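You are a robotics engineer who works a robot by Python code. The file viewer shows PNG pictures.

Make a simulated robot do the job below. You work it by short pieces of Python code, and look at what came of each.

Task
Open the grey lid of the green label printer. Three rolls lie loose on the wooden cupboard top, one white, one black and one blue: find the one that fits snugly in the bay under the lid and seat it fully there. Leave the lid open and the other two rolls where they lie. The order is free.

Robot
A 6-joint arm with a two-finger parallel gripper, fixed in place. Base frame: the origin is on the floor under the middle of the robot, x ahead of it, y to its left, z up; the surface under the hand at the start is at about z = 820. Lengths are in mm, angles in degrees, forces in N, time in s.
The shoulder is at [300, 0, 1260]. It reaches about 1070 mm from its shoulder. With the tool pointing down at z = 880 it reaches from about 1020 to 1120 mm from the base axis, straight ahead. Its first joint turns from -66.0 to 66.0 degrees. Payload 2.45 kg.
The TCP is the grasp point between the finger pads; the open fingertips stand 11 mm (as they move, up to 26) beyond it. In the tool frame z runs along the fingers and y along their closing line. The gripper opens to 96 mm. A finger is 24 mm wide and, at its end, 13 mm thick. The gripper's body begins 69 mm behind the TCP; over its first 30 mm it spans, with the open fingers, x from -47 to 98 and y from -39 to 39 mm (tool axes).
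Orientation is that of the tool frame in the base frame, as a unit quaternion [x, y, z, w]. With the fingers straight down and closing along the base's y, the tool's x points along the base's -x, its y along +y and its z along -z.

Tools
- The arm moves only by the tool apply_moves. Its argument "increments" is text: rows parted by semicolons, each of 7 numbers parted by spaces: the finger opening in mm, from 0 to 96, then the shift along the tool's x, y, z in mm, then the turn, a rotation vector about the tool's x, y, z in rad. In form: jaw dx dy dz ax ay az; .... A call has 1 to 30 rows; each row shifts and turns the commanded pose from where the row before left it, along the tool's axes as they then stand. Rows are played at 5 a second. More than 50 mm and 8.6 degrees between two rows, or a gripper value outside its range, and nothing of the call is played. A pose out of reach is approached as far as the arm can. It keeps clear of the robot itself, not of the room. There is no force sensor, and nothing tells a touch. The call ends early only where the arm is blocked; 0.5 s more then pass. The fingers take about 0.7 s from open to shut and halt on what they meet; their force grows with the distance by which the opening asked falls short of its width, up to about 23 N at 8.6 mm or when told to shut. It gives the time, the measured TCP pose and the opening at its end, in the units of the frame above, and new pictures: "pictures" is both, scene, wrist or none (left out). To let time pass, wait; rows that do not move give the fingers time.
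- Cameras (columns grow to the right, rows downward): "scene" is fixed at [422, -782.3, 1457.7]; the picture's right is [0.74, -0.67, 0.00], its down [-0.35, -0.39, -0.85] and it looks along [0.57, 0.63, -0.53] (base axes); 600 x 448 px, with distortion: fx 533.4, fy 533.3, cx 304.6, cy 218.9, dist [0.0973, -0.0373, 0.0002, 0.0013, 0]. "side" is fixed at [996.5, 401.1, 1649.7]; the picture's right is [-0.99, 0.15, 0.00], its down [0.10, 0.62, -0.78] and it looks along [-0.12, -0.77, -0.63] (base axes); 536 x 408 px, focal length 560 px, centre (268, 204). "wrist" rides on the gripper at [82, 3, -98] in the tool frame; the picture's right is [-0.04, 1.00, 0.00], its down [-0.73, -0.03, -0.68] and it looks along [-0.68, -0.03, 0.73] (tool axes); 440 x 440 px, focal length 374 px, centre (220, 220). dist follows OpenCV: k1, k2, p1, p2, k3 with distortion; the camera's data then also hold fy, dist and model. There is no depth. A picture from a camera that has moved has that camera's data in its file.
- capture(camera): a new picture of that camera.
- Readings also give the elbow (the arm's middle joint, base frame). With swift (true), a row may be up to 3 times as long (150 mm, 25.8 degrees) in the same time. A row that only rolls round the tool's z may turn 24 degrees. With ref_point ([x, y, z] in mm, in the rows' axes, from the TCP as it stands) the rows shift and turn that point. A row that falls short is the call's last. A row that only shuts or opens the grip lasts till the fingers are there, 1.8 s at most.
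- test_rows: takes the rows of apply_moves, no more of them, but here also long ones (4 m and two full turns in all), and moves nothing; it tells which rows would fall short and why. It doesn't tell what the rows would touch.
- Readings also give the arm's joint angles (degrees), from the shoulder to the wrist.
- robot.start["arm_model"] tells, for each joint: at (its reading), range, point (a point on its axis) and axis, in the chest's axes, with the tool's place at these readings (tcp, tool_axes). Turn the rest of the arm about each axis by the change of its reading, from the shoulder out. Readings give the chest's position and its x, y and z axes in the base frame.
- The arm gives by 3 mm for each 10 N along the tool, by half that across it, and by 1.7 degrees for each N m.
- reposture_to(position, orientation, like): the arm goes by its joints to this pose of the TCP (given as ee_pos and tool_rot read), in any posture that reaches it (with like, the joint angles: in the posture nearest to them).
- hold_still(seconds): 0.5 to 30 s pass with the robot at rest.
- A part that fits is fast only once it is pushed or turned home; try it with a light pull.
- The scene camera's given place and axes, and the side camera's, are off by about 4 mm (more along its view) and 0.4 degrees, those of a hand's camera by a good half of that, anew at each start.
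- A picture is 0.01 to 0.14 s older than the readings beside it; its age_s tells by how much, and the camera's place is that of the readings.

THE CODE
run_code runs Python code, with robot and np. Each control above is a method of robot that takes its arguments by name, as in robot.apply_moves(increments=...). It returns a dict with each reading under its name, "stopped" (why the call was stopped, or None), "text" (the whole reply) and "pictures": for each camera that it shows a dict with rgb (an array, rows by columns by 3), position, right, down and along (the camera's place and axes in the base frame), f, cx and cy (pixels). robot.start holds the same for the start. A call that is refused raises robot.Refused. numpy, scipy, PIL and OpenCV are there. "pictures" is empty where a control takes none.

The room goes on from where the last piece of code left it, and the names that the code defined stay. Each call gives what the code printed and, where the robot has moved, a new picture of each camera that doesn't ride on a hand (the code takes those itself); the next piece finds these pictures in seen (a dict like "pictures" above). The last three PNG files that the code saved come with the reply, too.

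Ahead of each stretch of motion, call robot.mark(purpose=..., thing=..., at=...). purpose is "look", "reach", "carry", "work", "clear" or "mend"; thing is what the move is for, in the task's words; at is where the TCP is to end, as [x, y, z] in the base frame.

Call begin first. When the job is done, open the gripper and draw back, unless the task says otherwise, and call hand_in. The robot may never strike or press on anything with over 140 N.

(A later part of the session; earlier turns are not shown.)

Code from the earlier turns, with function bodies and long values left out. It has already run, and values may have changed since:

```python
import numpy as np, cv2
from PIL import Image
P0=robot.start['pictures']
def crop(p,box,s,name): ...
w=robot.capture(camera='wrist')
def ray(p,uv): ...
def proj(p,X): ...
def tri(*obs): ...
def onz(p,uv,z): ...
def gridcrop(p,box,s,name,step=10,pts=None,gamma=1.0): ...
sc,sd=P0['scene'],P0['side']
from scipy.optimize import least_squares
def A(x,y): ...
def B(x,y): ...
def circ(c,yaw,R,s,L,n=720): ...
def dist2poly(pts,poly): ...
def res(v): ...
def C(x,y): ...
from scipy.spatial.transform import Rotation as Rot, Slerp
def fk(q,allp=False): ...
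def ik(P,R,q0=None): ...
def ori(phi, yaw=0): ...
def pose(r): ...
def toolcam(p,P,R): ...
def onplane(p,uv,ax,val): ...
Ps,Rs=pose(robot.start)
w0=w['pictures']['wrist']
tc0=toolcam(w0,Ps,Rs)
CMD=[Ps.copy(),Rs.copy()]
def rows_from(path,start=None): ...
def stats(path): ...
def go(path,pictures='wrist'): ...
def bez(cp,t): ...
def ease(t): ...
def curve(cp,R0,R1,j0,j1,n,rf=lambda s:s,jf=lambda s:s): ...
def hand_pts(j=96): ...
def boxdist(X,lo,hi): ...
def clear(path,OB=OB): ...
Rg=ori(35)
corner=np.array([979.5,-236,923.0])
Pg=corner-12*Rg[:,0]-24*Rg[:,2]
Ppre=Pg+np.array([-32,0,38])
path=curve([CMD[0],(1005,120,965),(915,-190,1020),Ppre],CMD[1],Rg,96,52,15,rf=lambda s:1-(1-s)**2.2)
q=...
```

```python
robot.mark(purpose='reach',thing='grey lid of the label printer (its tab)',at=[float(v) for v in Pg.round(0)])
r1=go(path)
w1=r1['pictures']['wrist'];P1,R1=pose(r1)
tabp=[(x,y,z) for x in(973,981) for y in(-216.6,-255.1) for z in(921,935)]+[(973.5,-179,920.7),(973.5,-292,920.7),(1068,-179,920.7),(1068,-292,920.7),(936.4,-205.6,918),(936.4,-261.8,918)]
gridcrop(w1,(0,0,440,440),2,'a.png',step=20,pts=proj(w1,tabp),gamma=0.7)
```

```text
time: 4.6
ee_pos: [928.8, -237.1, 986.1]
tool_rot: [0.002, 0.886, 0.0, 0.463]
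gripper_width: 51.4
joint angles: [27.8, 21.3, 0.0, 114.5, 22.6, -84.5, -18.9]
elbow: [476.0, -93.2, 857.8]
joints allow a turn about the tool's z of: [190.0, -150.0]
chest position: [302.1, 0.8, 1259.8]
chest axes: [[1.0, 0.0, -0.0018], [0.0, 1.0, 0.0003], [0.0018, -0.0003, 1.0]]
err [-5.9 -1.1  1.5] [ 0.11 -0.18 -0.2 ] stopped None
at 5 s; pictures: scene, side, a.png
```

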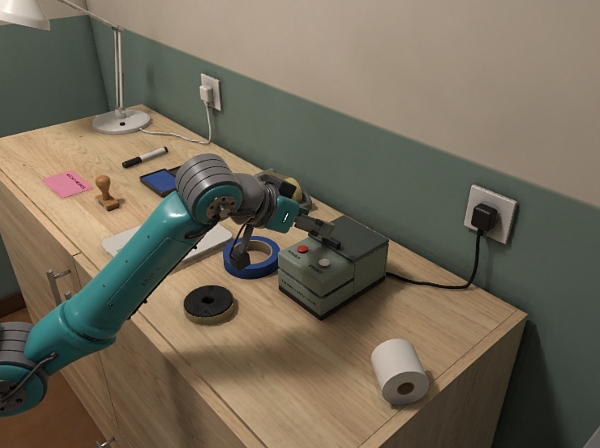

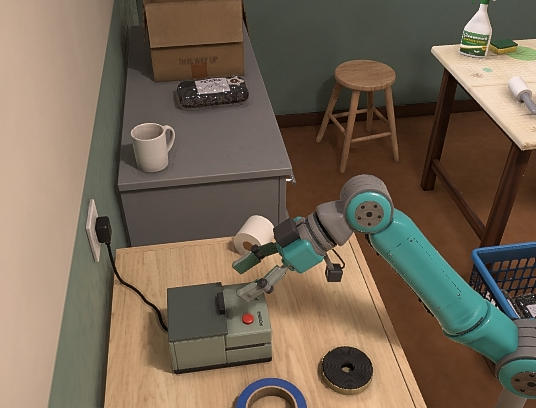

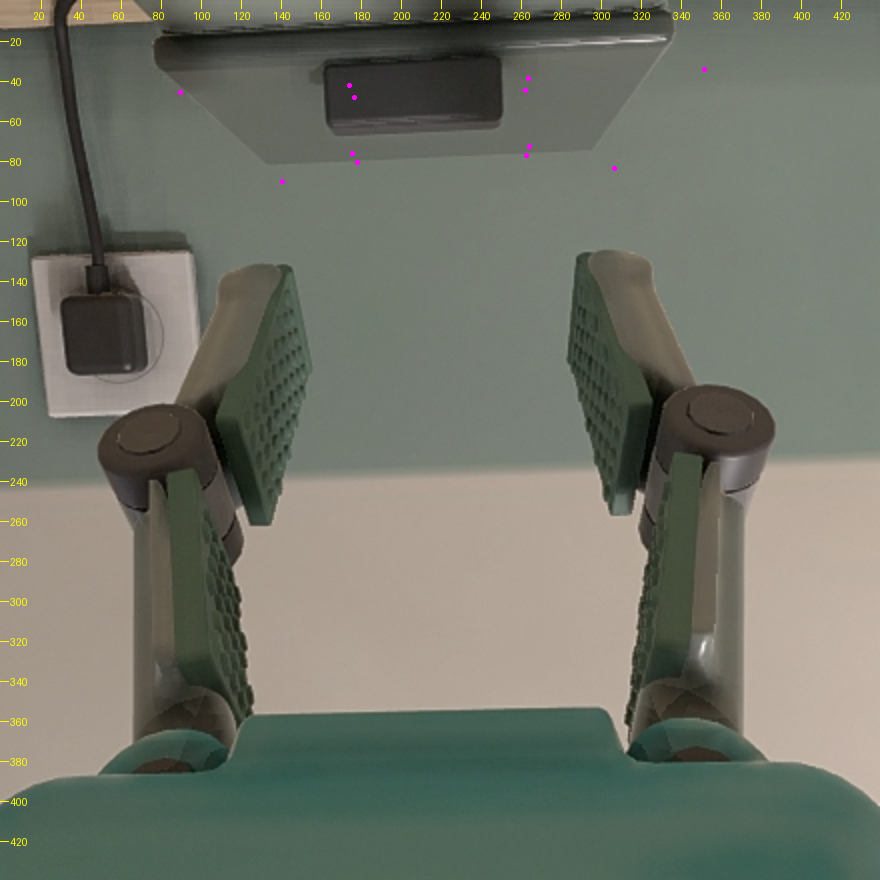

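```python
gridcrop(w1,(65,0,215,100),7,'a.png',gamma=0.6)
gridcrop(w1,(200,0,350,100),7,'b.png',gamma=0.6)
gridcrop(w1,(95,115,345,275),4,'c.png',gamma=0.6)
tc1=toolcam(w1,P1,R1);print({k:v for k,v in tc1.items() if k!='rgb'})
print({k:v for k,v in w1.items() if k!='rgb'})
print(fk(r1['joint angles'])[0],P1)
```

```text
{'position': array([ 80.50714471,   3.63542405, -96.64933183]), 'right': array([-0.03747332,  0.99923899, -0.00102342]), 'down': array([-0.73374327, -0.02825611, -0.67878947]), 'along': array([-0.6783128 , -0.02473383,  0.73436809]), 'f': 373.8, 'cx': 220.0, 'cy': 220.0}
{'position': array([ 803.5, -233. ,  975.2]), 'right': array([0.0241, 0.9991, 0.0332]), 'down': array([-0.1384, -0.0296,  0.9899]), 'along': array([ 0.9901, -0.0285,  0.1375]), 'f': 373.8, 'cx': 220.0, 'cy': 220.0, 'age_s': 0.045}
[ 928.44868576 -236.57073755  986.39757119] [ 928.8 -237.1  986.1]
at 5 s; pictures: a.png, b.png, c.png
```

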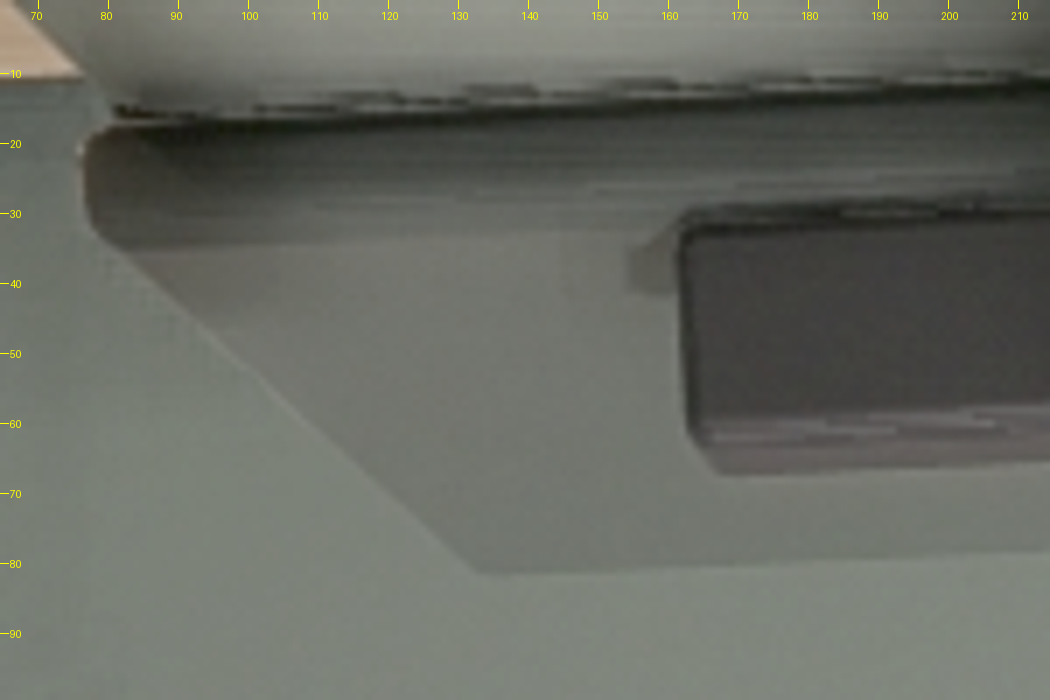

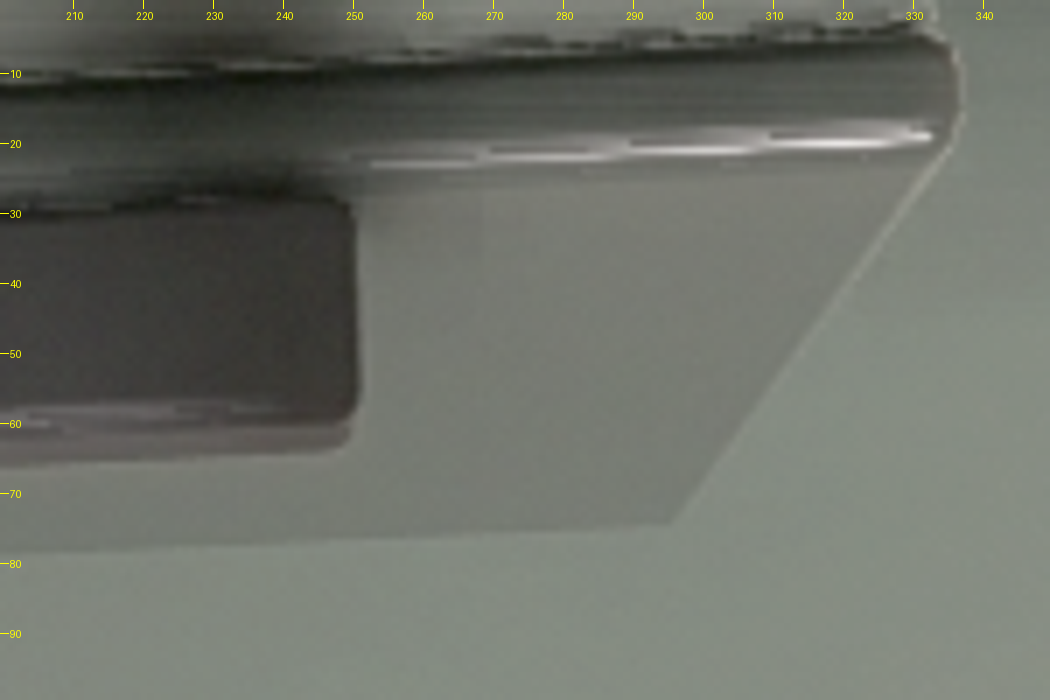

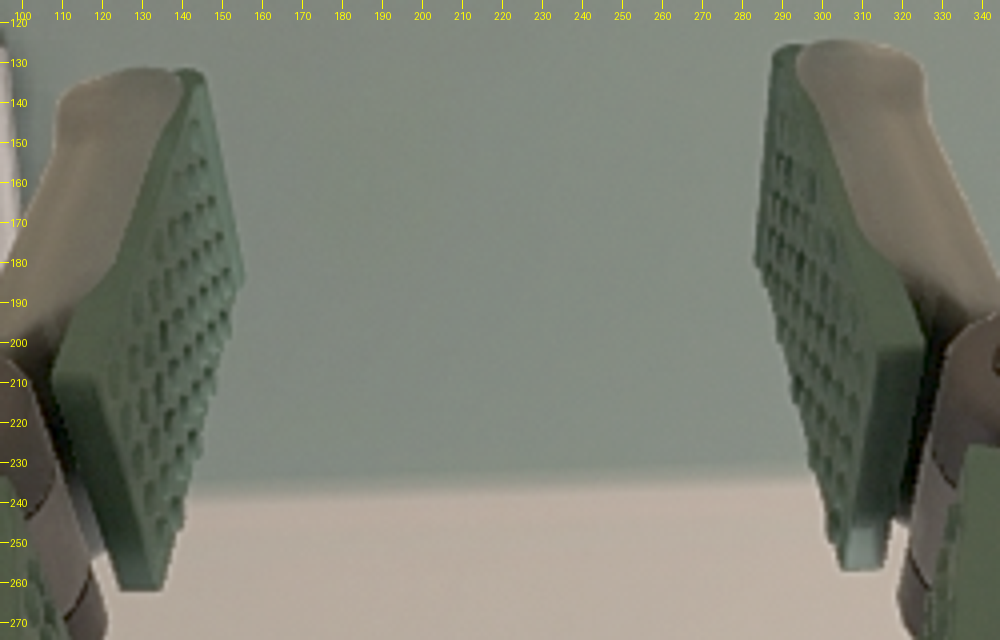

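```python
def pair(tc,uL,uR,wid):
    # two points with equal x,z in the frame of tc, wid apart in y
    def f(v): return np.r_[proj(tc,[v[0],v[1]-wid/2,v[2]])[0]-uL,proj(tc,[v[0],v[1]+wid/2,v[2]])[0]-uR]
    o,d=ray(tc,(np.array(uL)+uR)/2);s=least_squares(f,o+d*150);return s.x.round(1),s.fun.round(1)
print('open 96 near',pair(tc0,(76,155),(359,145),96.1),'far',pair(tc0,(94.3,208),(346.5,199),96.1))
print('51.4 near',pair(tc1,(145.5,133),(287.5,127.5),51.4),'far',pair(tc1,(155.3,185),(283,180),51.4))
print('pad base near',pair(tc1,(118,209),(313.5,202),51.4))
for wd in (112,113,114):
  print(wd,'lid front mid-thickness',pair(w1,(76.3,24),(336.8,13),wd),'rear top',pair(w1,(131.5,81.5),(296.5,74.3),wd))
for wd in (38,38.5,39,40):
  print(wd,'tab front bottom',pair(w1,(161,30.5),(250,27),wd),'front top',pair(w1,(162.3,62),(251,58.5),wd),'rear top',pair(w1,(165.5,67.5),(249.8,64),wd))
print('tri lid BR',tri((w1,(131.5,81.5)),(sd,(155+98/8-.5,270+148/8-.5))),tri((w1,(131.5,81.5)),(sc,(270+951/8-.5,205+279/8-.5))))
# fingers as seen by the fixed cameras
S1=dict(seen)
fp=[P1+R1@np.array([x,y,z]) for x in(-12,12) for y in(-25.7,25.7) for z in(24,)]
gridcrop(S1['side'],(205,230,305,320),10,'a.png',pts=proj(S1['side'],fp),gamma=0.7)
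gridcrop(S1['scene'],(270,195,360,275),10,'b.png',pts=proj(S1['scene'],fp),gamma=0.7)
```

```text
open 96 near (array([13.1, -0.4, 11.1]), array([-0., -0.,  0.,  0.])) far (array([-10.3,  -0.3,  10.6]), array([-0. , -0.6,  0. ,  0.6]))
51.4 near (array([12.7, -0.2, 24.6]), array([-0. , -0.3,  0. ,  0.3])) far (array([-10.4,  -0.1,  23.9]), array([-0. , -0.5,  0. ,  0.5]))
pad base near (array([ 16.8,   0. , -22. ]), array([-0. , -0.6,  0. ,  0.6]))
112 lid front mid-thickness (array([ 974.1, -241.3,  911.5]), array([ 0. ,  0.4, -0. , -0.4])) rear top (array([1067.6, -241.8,  914.6]), array([-0. , -0.3,  0. ,  0.3]))
113 lid front mid-thickness (array([ 975.7, -241.4,  910.9]), array([ 0. ,  0.4, -0. , -0.4])) rear top (array([1069.9, -241.9,  914. ]), array([-0. , -0.3,  0. ,  0.3]))
114 lid front mid-thickness (array([ 977.2, -241.5,  910.3]), array([ 0. ,  0.4, -0. , -0.4])) rear top (array([1072.3, -241.9,  913.5]), array([-0. , -0.3,  0. ,  0.3]))
38 tab front bottom (array([ 972.4, -241.4,  916.2]), array([ 0. ,  0.2, -0. , -0.2])) front top (array([ 971.1, -241.3,  929.4]), array([ 0. ,  0.1, -0. , -0.1])) rear top (array([ 979.5, -241.3,  929.4]), array([-0., -0.,  0.,  0.]))
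38.5 tab front bottom (array([ 974.6, -241.5,  915.4]), array([ 0. ,  0.2, -0. , -0.2])) front top (array([ 973.3, -241.4,  928.8]), array([ 0. ,  0.1, -0. , -0.1])) rear top (array([ 981.8, -241.5,  928.8]), array([-0., -0.,  0.,  0.]))
39 tab front bottom (array([ 976.8, -241.6,  914.7]), array([ 0. ,  0.2, -0. , -0.2])) front top (array([ 975.5, -241.5,  928.2]), array([ 0. ,  0.1, -0. , -0.1])) rear top (array([ 984.1, -241.6,  928.2]), array([-0., -0.,  0.,  0.]))
40 tab front bottom (array([ 981.2, -241.8,  913.1]), array([ 0. ,  0.2, -0. , -0.2])) front top (array([ 979.9, -241.7,  927. ]), array([ 0. ,  0.1, -0. , -0.1])) rear top (array([ 988.7, -241.8,  927. ]), array([-0., -0.,  0.,  0.]))
tri lid BR (array([1069.165572  , -298.12818122,  914.32752182]), [np.float64(0.0634305797478378), np.float64(0.06343057974783631)]) (array([1063.4681482 , -294.70893605,  918.9163481 ]), [np.float64(3.6574514235826663), np.float64(3.6574514235827174)])
at 5 s; pictures: a.png, b.png
```

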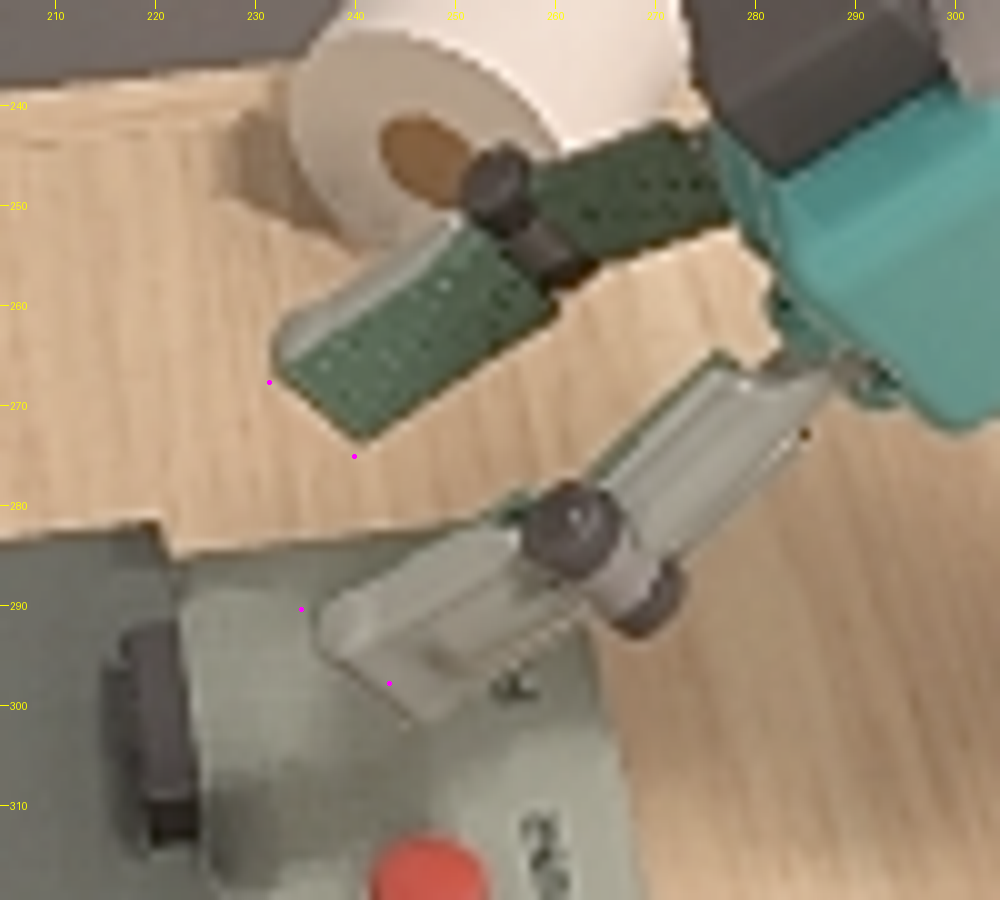

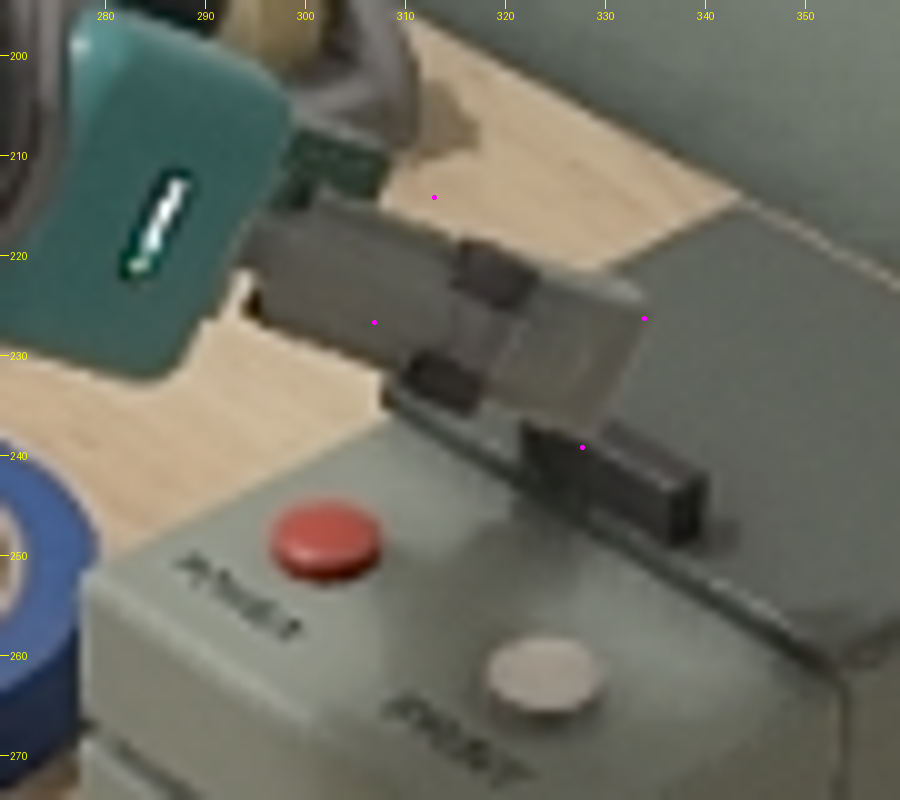

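```python
CMD[0]=P1.copy()
Rg=ori(35);padc=np.array([12.7,-0.2,25.8])
Pg=np.array([981.0,-241.4,917.0])-R1@padc;print(Pg,Pg-P1)
path=curve([CMD[0],Pg],Rg,Rg,52,50,4)
r2=go(path)
w2=r2['pictures']['wrist'];P2,R2=pose(r2);tc2=toolcam(w2,P2,R2);print(tc2['position'])
gridcrop(w2,(60,60,380,280),3,'a.png',step=10,gamma=0.6)
gridcrop(w2,(120,90,310,200),6,'b.png',step=10,gamma=0.6)
```

```text
[ 967.07158327 -241.19722705  942.15806214] [ 38.27158327  -4.09722705 -43.94193786]
time: 6.2
ee_pos: [970.3, -238.7, 941.1]
tool_rot: [0.0, 0.886, -0.002, 0.464]
gripper_width: 50.2
joint angles: [26.0, 21.9, 0.0, 105.6, 21.7, -76.1, -21.1]
elbow: [480.9, -91.8, 861.8]
joints allow a turn about the tool's z of: [190.0, -150.0]
chest position: [302.1, 0.8, 1259.8]
chest axes: [[1.0, 0.0, -0.0019], [0.0, 1.0, 0.0003], [0.0019, -0.0003, 1.0]]
err [ 3.2  2.5 -1.1] [-0.2  -0.28 -0.11] stopped None
[ 81.25841951   3.10801043 -96.75137999]
at 6 s; pictures: scene, side, a.png, b.png
```

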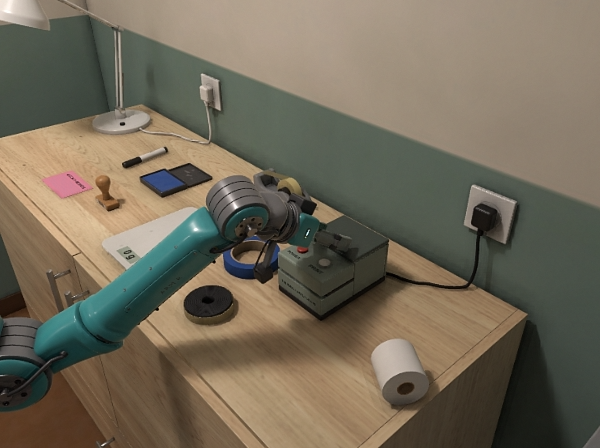

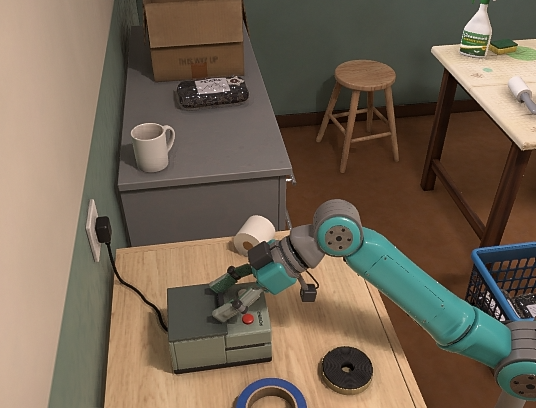

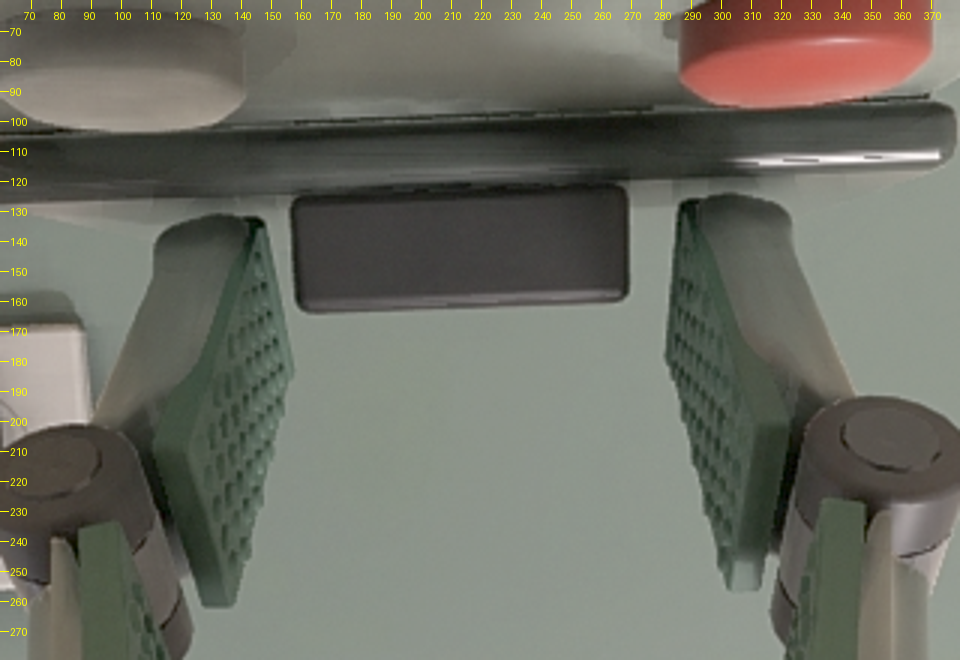

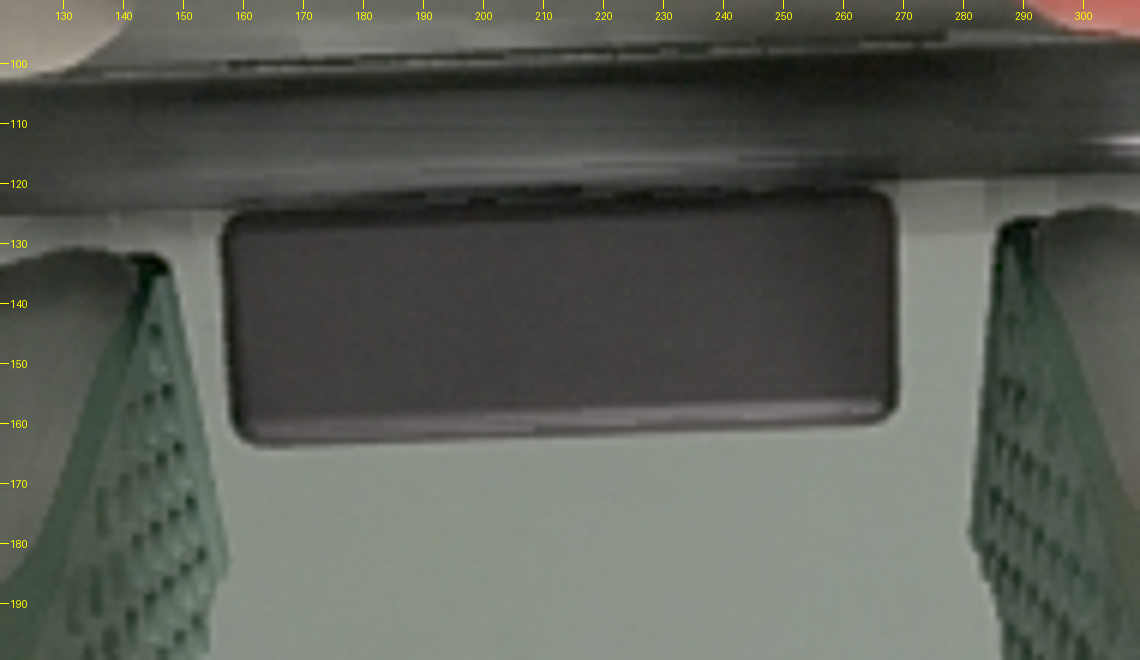

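```python
print('pad near',pair(tc2,(147.7,133.5),(285.8,128),50.2),'far',pair(tc2,(157.5,185),(281,179.5),50.2))
for wd in (38,38.5,39):
  a=pair(w2,(156.3,125),(268.8,120.7),wd);b=pair(w2,(157.8,163.5),(269.3,159.7),wd);print(wd,a,b)
print('tri bottomR',tri((w1,(161,30.5)),(w2,(156.3,125))),'bottomL',tri((w1,(250,27)),(w2,(268.8,120.7))))
print('pad corner now',P2+R2@np.array([12.7,-0.2,24.7]),'closed',P2+R2@padc)
print('red',pair(w2,(286,80),(370,75),20))
print(fk(r2['joint angles'])[0],w2['position']-R2@np.array([82,3,-98]))
a=Image.fromarray(P0['scene']['rgb']).crop((95,225,175,285)).resize((480,360),Image.BICUBIC);b=Image.fromarray(seen['scene']['rgb']).crop((95,225,175,285)).resize((480,360),Image.BICUBIC);c=Image.fromarray(S1['scene']['rgb']).crop((95,225,175,285)).resize((480,360),Image.BICUBIC)
Image.fromarray(np.hstack([np.array(a),np.array(b)])).save('a.png')
gridcrop(seen['side'],(190,250,280,335),10,'b.png',gamma=0.7)
gridcrop(P0['scene'],(360,225,400,290),14,'c.png',gamma=0.6)
```

```text
pad near (array([13.2, -0.8, 25. ]), array([-0. , -0.2,  0. ,  0.2])) far (array([-10.2,  -0.9,  25.3]), array([-0. , -0.7,  0. ,  0.7]))
38 (array([ 973.8, -240.6,  914.2]), array([-0. , -0.2,  0. ,  0.2])) (array([ 973.2, -240.7,  927.2]), array([-0. , -0.2,  0. ,  0.2]))
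38.5 (array([ 975.5, -240.7,  914. ]), array([-0. , -0.2,  0. ,  0.2])) (array([ 974.9, -240.8,  927.1]), array([-0. , -0.2,  0. ,  0.2]))
39 (array([ 977.2, -240.8,  913.8]), array([-0. , -0.2,  0. ,  0.2])) (array([ 976.6, -240.8,  927.1]), array([-0. , -0.2,  0. ,  0.2]))
tri bottomR (array([ 979.97780154, -261.19621145,  913.53311081]), [np.float64(0.3979325115576295), np.float64(0.3979325115576229)]) bottomL (array([ 980.07876448, -221.42466637,  913.50486971]), [np.float64(0.464214271760048), np.float64(0.4642142717600496)])
pad corner now [ 983.36905716 -239.01107352  916.59442965] closed [ 984.27321833 -239.01497077  915.96794949]
red (array([ 938.5, -211.2,  908.7]), array([-0. , -0.9,  0. ,  0.9]))
[ 969.92497089 -239.32707986  942.46230543] [ 971.74887833 -238.59503827  940.99804698]
at 6 s; pictures: a.png, b.png, c.png
```

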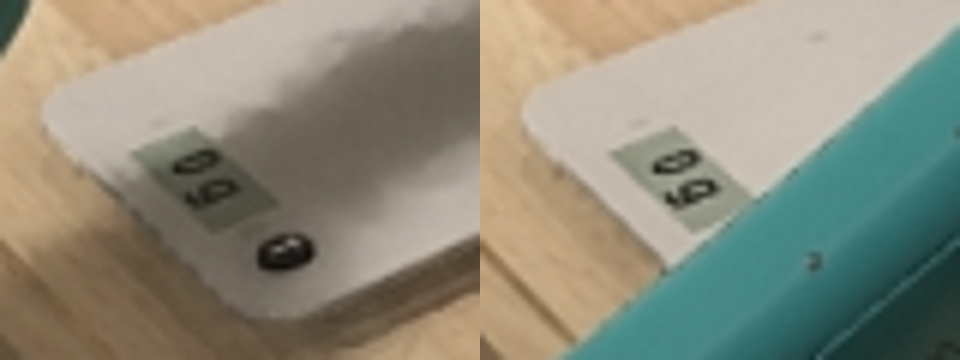

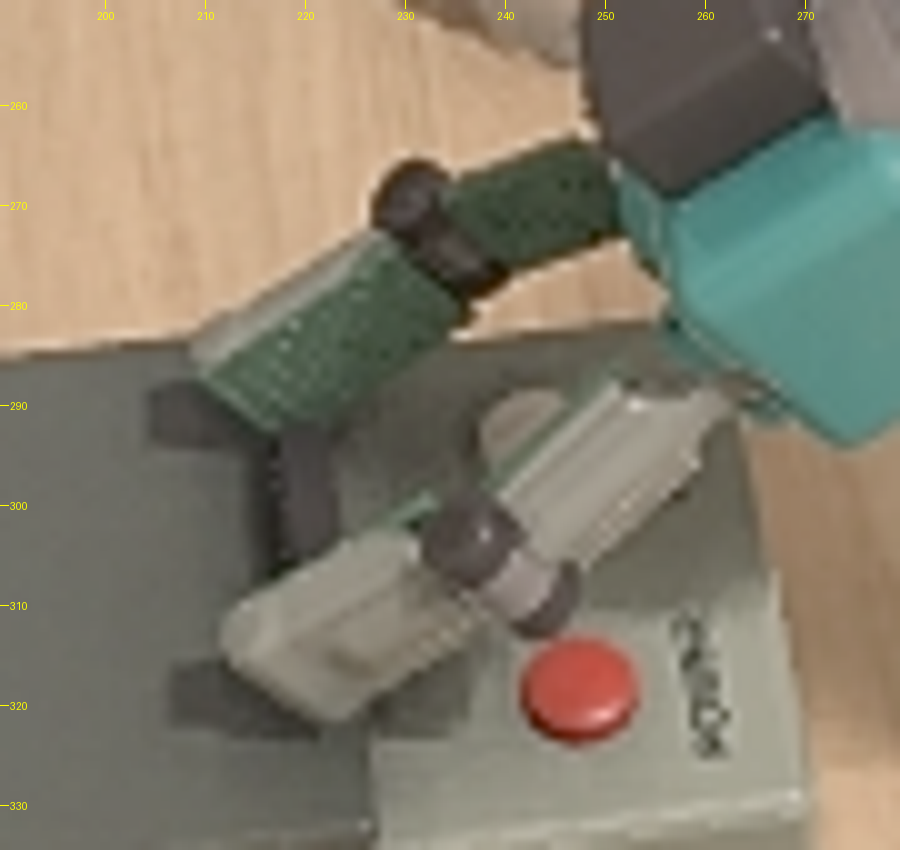

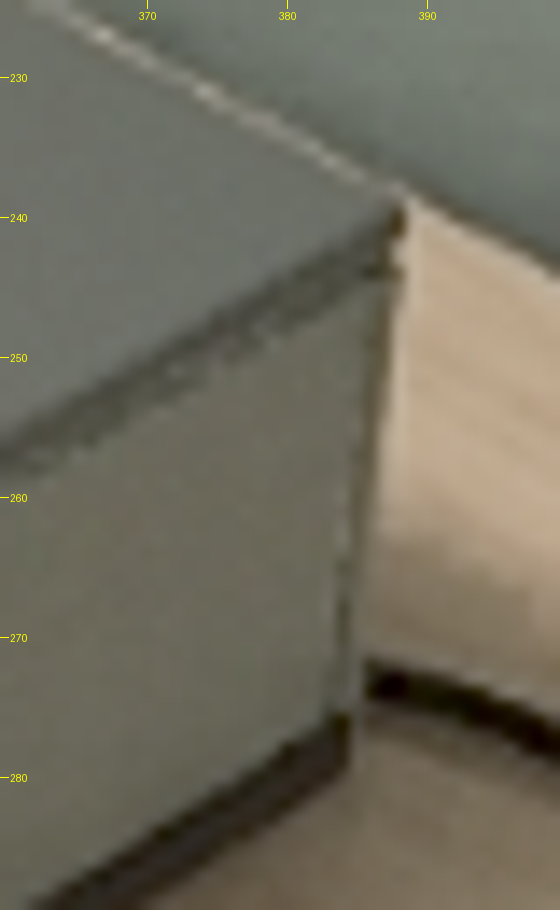

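```python
CMD[0]=P2.copy()
Pc=P2+np.array([-1.3,-1.4,0])
r3=go([(Pc,Rg,43),(Pc,Rg,34),(Pc,Rg,34),(Pc,Rg,34)])
w3=r3['pictures']['wrist'];P3,R3=pose(r3);tc3=toolcam(w3,P3,R3);print(tc3['position'])
gridcrop(w3,(120,90,310,200),6,'b.png',step=10,gamma=0.6)
```

```text
time: 7.3
ee_pos: [970.0, -239.4, 941.5]
tool_rot: [0.0, 0.886, -0.001, 0.464]
gripper_width: 39.9
joint angles: [26.2, 21.9, 0.0, 105.6, 21.9, -76.2, -21.3]
elbow: [480.9, -91.8, 861.8]
joints allow a turn about the tool's z of: [190.0, -150.0]
chest position: [302.2, 0.9, 1259.8]
chest axes: [[1.0, 0.0, -0.0019], [0.0, 1.0, 0.0002], [0.0019, -0.0002, 1.0]]
err [1.  0.7 0.4] [-0.1  -0.28 -0.05] stopped None
[ 80.55375095   2.7020555  -97.478829  ]
at 7 s; pictures: scene, side, b.png
```

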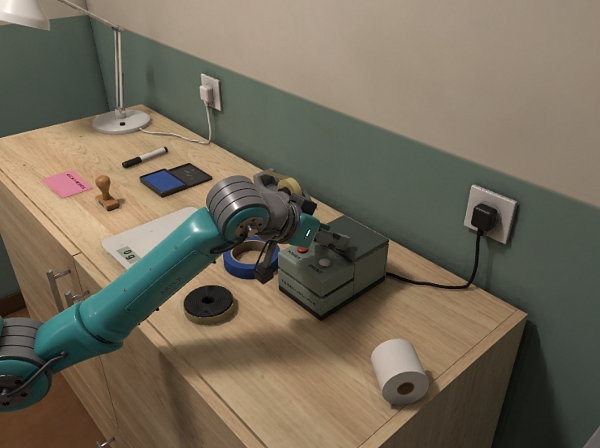

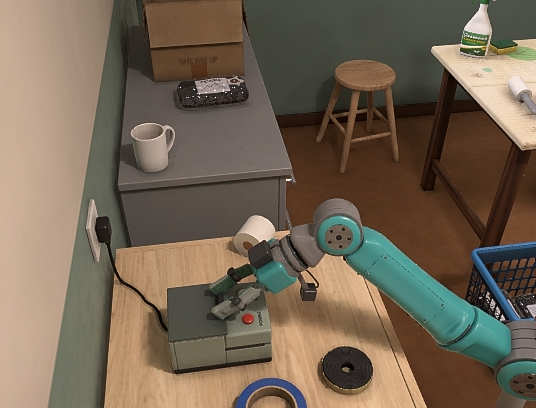

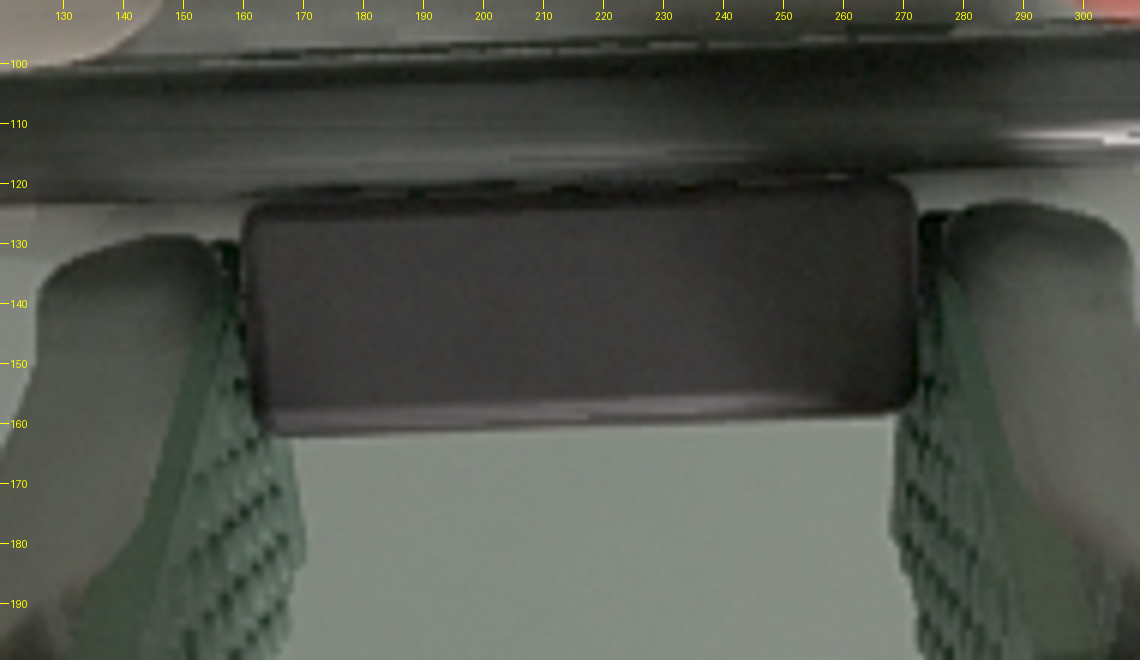

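```python
cor=np.array([13.0,0,25.8]);piv_t=cor+np.array([-4.6,0,-5.3])
piv0=CMD[0]+Rg@piv_t;H=piv0+np.array([91,0,-13.5]);print(piv0,H)
def lidpose(th,H=H,r0=None):
    r0=piv0-H if r0 is None else r0
    p=H+Rot.from_euler('y',th,degrees=True).apply(r0);R=ori(35+0.48*th);return p-R@piv_t,R
full=[(*lidpose(t),34) for t in np.arange(6,103,6)]
print(robot.test_rows(increments=rows_from(full))['text'],stats(full)[:2],clear(full)['wall'])
robot.mark(purpose='work',thing='grey lid of the label printer: swing it open',at=[float(v) for v in lidpose(100)[0].round(0)])
r4=go([(*lidpose(t),34) for t in (2,6,12,19,26,33,40,47,53,57)])
w4=r4['pictures']['wrist'];P4,R4=pose(r4);tc4=toolcam(w4,P4,R4)
gridcrop(w4,(0,0,440,440),2,'a.png',step=20,gamma=0.7)
```

```text
[ 980.97457484 -240.1         922.46080588] [1071.97457484 -240.1         908.96080588]
every row is in reach [(10.4, 2.9), (10.5, 2.9)] 30.2
time: 9.8
ee_pos: [1031.7, -240.3, 1015.6]
tool_rot: [0.0, 0.971, 0.002, 0.237]
gripper_width: 39.9
joint angles: [21.1, 46.4, 0.0, 85.4, 10.2, -105.6, -16.1]
elbow: [627.0, -124.7, 983.4]
joints allow a turn about the tool's z of: [180.0, -150.0]
chest position: [302.3, 0.9, 1259.7]
chest axes: [[1.0, 0.0, -0.0019], [0.0, 1.0, 0.0002], [0.0019, -0.0002, 1.0]]
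err [ 0.  -0.2  0.9] [0.22 0.21 0.05] stopped None
at 10 s; pictures: scene, side, a.png
```

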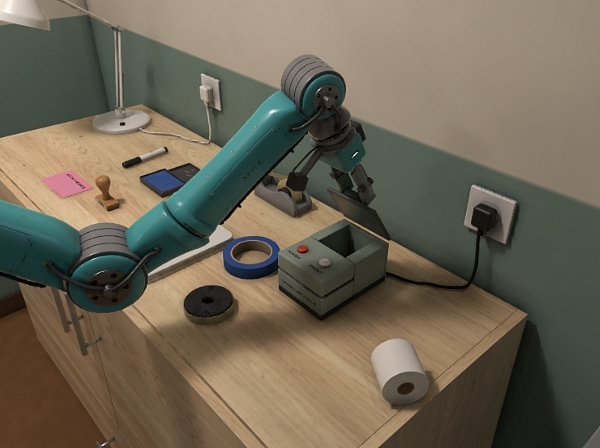

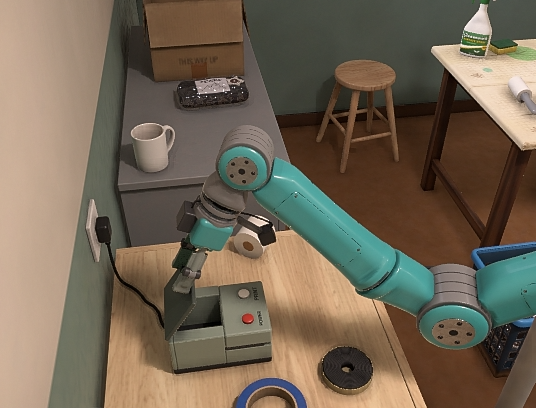

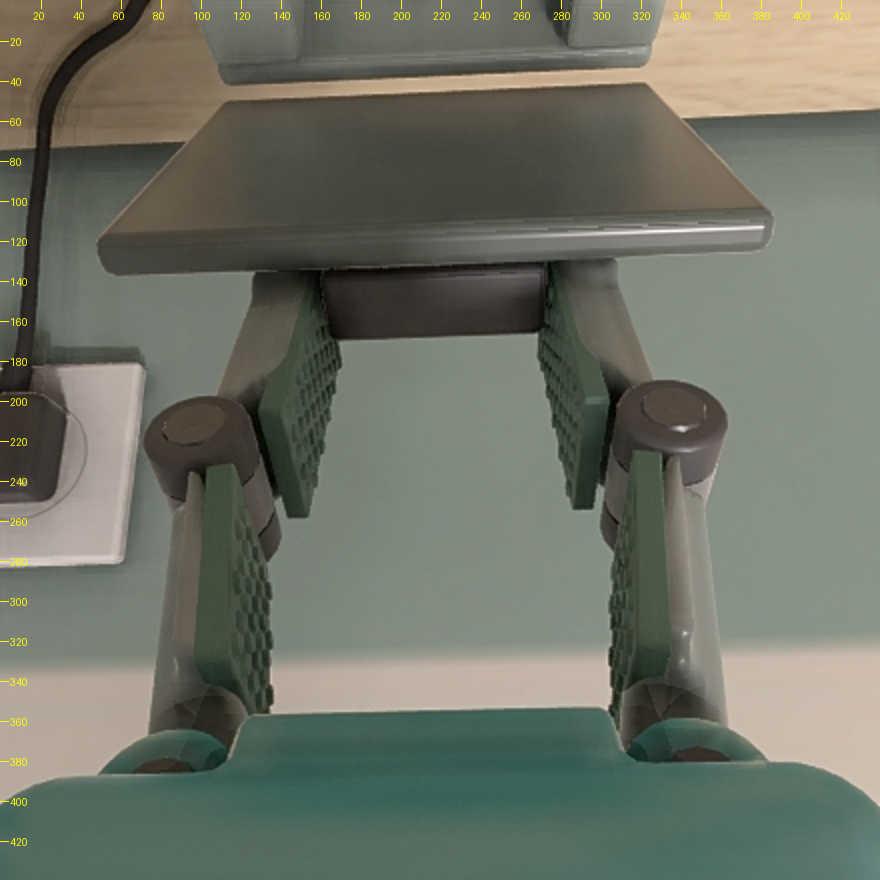

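```python
S4=dict(seen)
def shift(a,b,box):
    A_=cv2.cvtColor(a['rgb'],cv2.COLOR_RGB2GRAY).astype(np.float32)[box[1]:box[3],box[0]:box[2]];B_=cv2.cvtColor(b['rgb'],cv2.COLOR_RGB2GRAY).astype(np.float32)[box[1]:box[3],box[0]:box[2]]
    M=np.eye(2,3,dtype=np.float32);cc,M=cv2.findTransformECC(A_,B_,M,cv2.MOTION_TRANSLATION);return round(cc,3),M[:,2].round(2)
print(shift(P0['side'],S4['side'],(232,305,280,370)),shift(P0['scene'],S4['scene'],(285,275,345,325)))
gridcrop(S4['scene'],(295,165,405,300),8,'a.png',gamma=0.6)
gridcrop(S4['side'],(150,260,260,380),8,'b.png',gamma=0.6)
for wd in(113,115,117):
  print(wd,'front edge mid',pair(w4,(48.5,127),(385.5,113),wd),'rear underside edge',pair(w4,(111,50),(324,40.5),wd),'body rear top',pair(w4,(109,41),(325,32),wd))
print('tab',pair(w4,(160,134),(272.5,130),40),pair(w4,(162,169),(272,165),40))
```

```text
(0.811, array([-0.72, -0.05], dtype=float32)) (0.816, array([0.41, 0.16], dtype=float32))
113 front edge mid (array([1020.7, -242. ,  990.7]), array([-0. , -0.5,  0. ,  0.5])) rear underside edge (array([1069.4, -242.1,  910.5]), array([-0. , -0.1,  0. ,  0.1])) body rear top (array([1065.7, -242.1,  908.3]), array([ 0. ,  0.2, -0. , -0.2]))
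115 front edge mid (array([1022.6, -242.1,  989.4]), array([-0. , -0.5,  0. ,  0.5])) rear underside edge (array([1072.1, -242.1,  907.7]), array([-0. , -0.1,  0. ,  0.1])) body rear top (array([1068.4, -242.2,  905.5]), array([ 0. ,  0.2, -0. , -0.2]))
117 front edge mid (array([1024.5, -242.2,  988.1]), array([-0. , -0.5,  0. ,  0.5])) rear underside edge (array([1074.9, -242.2,  905. ]), array([-0. , -0.1,  0. ,  0.1])) body rear top (array([1071.1, -242.3,  902.7]), array([ 0. ,  0.2, -0. , -0.2]))
tab (array([1028.6, -242.1,  990.3]), array([ 0. ,  0.1, -0. , -0.1])) (array([1035.5, -242.3, 1000.6]), array([-0. , -0.1,  0. ,  0.1]))
at 10 s; pictures: a.png, b.png
```

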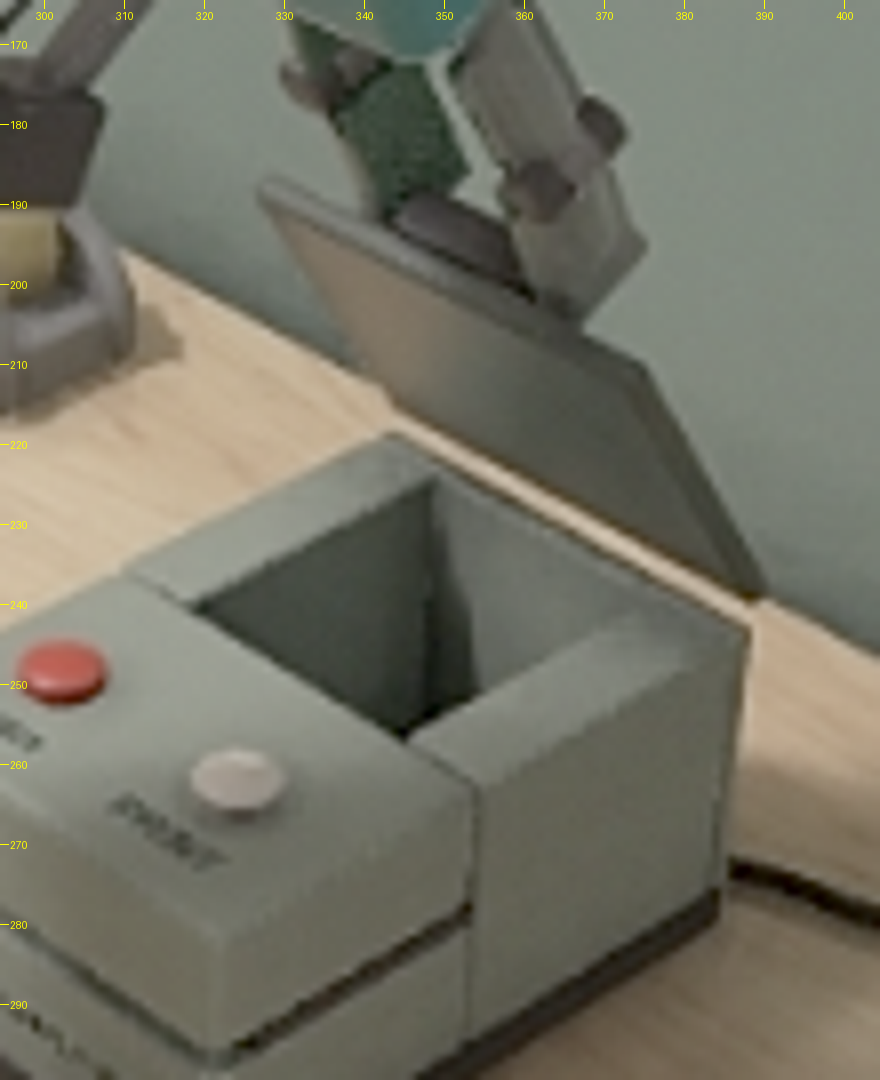

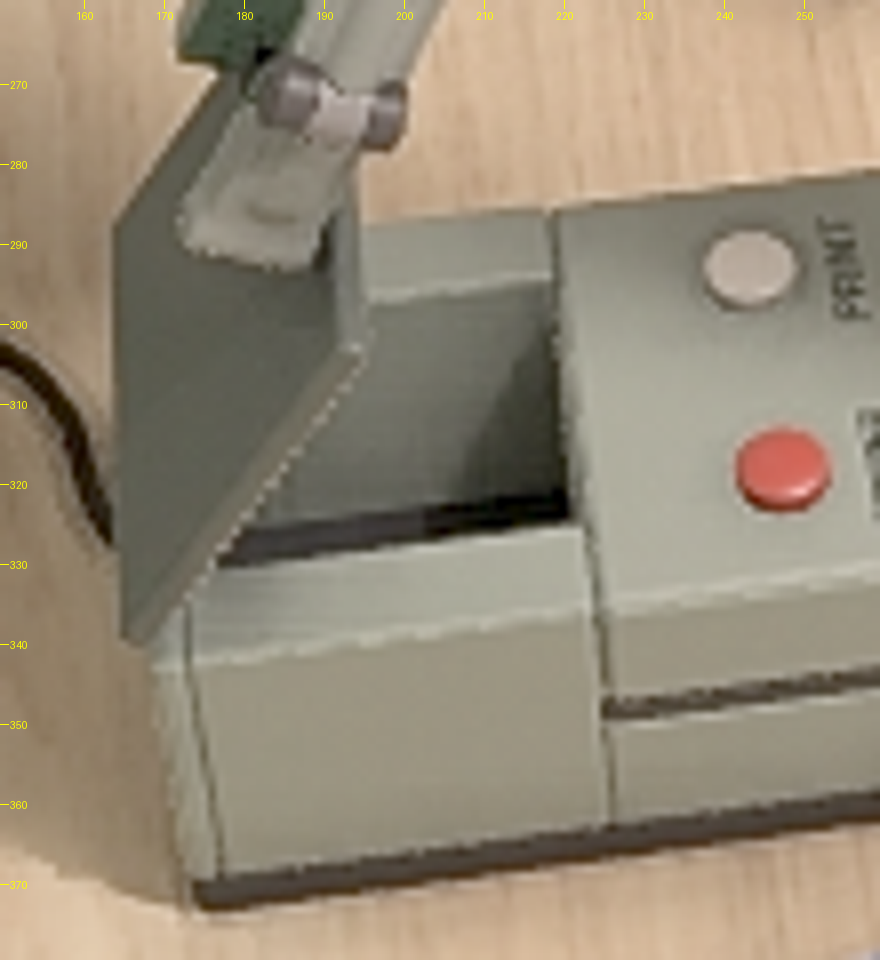

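```python
r5=go([(*lidpose(t),34) for t in (61,67,74,81,87,92,96,99)])
w5=r5['pictures']['wrist'];P5,R5=pose(r5);tc5=toolcam(w5,P5,R5)
gridcrop(w5,(0,0,440,440),2,'a.png',step=20,gamma=0.7)
S5={k:robot.capture(camera=k)['pictures'][k] for k in('scene','side')}
print(shift(P0['side'],S5['side'],(232,305,280,370)),shift(P0['scene'],S5['scene'],(285,275,345,325)))
gridcrop(S5['scene'],(295,165,425,300),7,'b.png',gamma=0.6)
gridcrop(S5['side'],(140,255,260,380),8,'c.png',gamma=0.6)
```

```text
time: 11.9
ee_pos: [1105.5, -241.1, 1018.9]
tool_rot: [0.0, 0.998, 0.001, 0.061]
gripper_width: 39.9
joint angles: [17.2, 68.8, 0.0, 42.4, 2.3, -104.4, -16.4]
elbow: [713.3, -126.0, 1137.3]
joints allow a turn about the tool's z of: [180.0, -150.0]
chest position: [302.4, 0.7, 1259.7]
chest axes: [[1.0, -0.0001, -0.0021], [0.0001, 1.0, 0.0003], [0.0021, -0.0003, 1.0]]
err [ 0.3 -1.   0.8] [0.11 0.48 0.01] stopped None
(0.651, array([-0.27,  0.07], dtype=float32)) (0.789, array([-0.12,  0.26], dtype=float32))
at 12 s; pictures: scene, side, a.png, b.png, c.png
```

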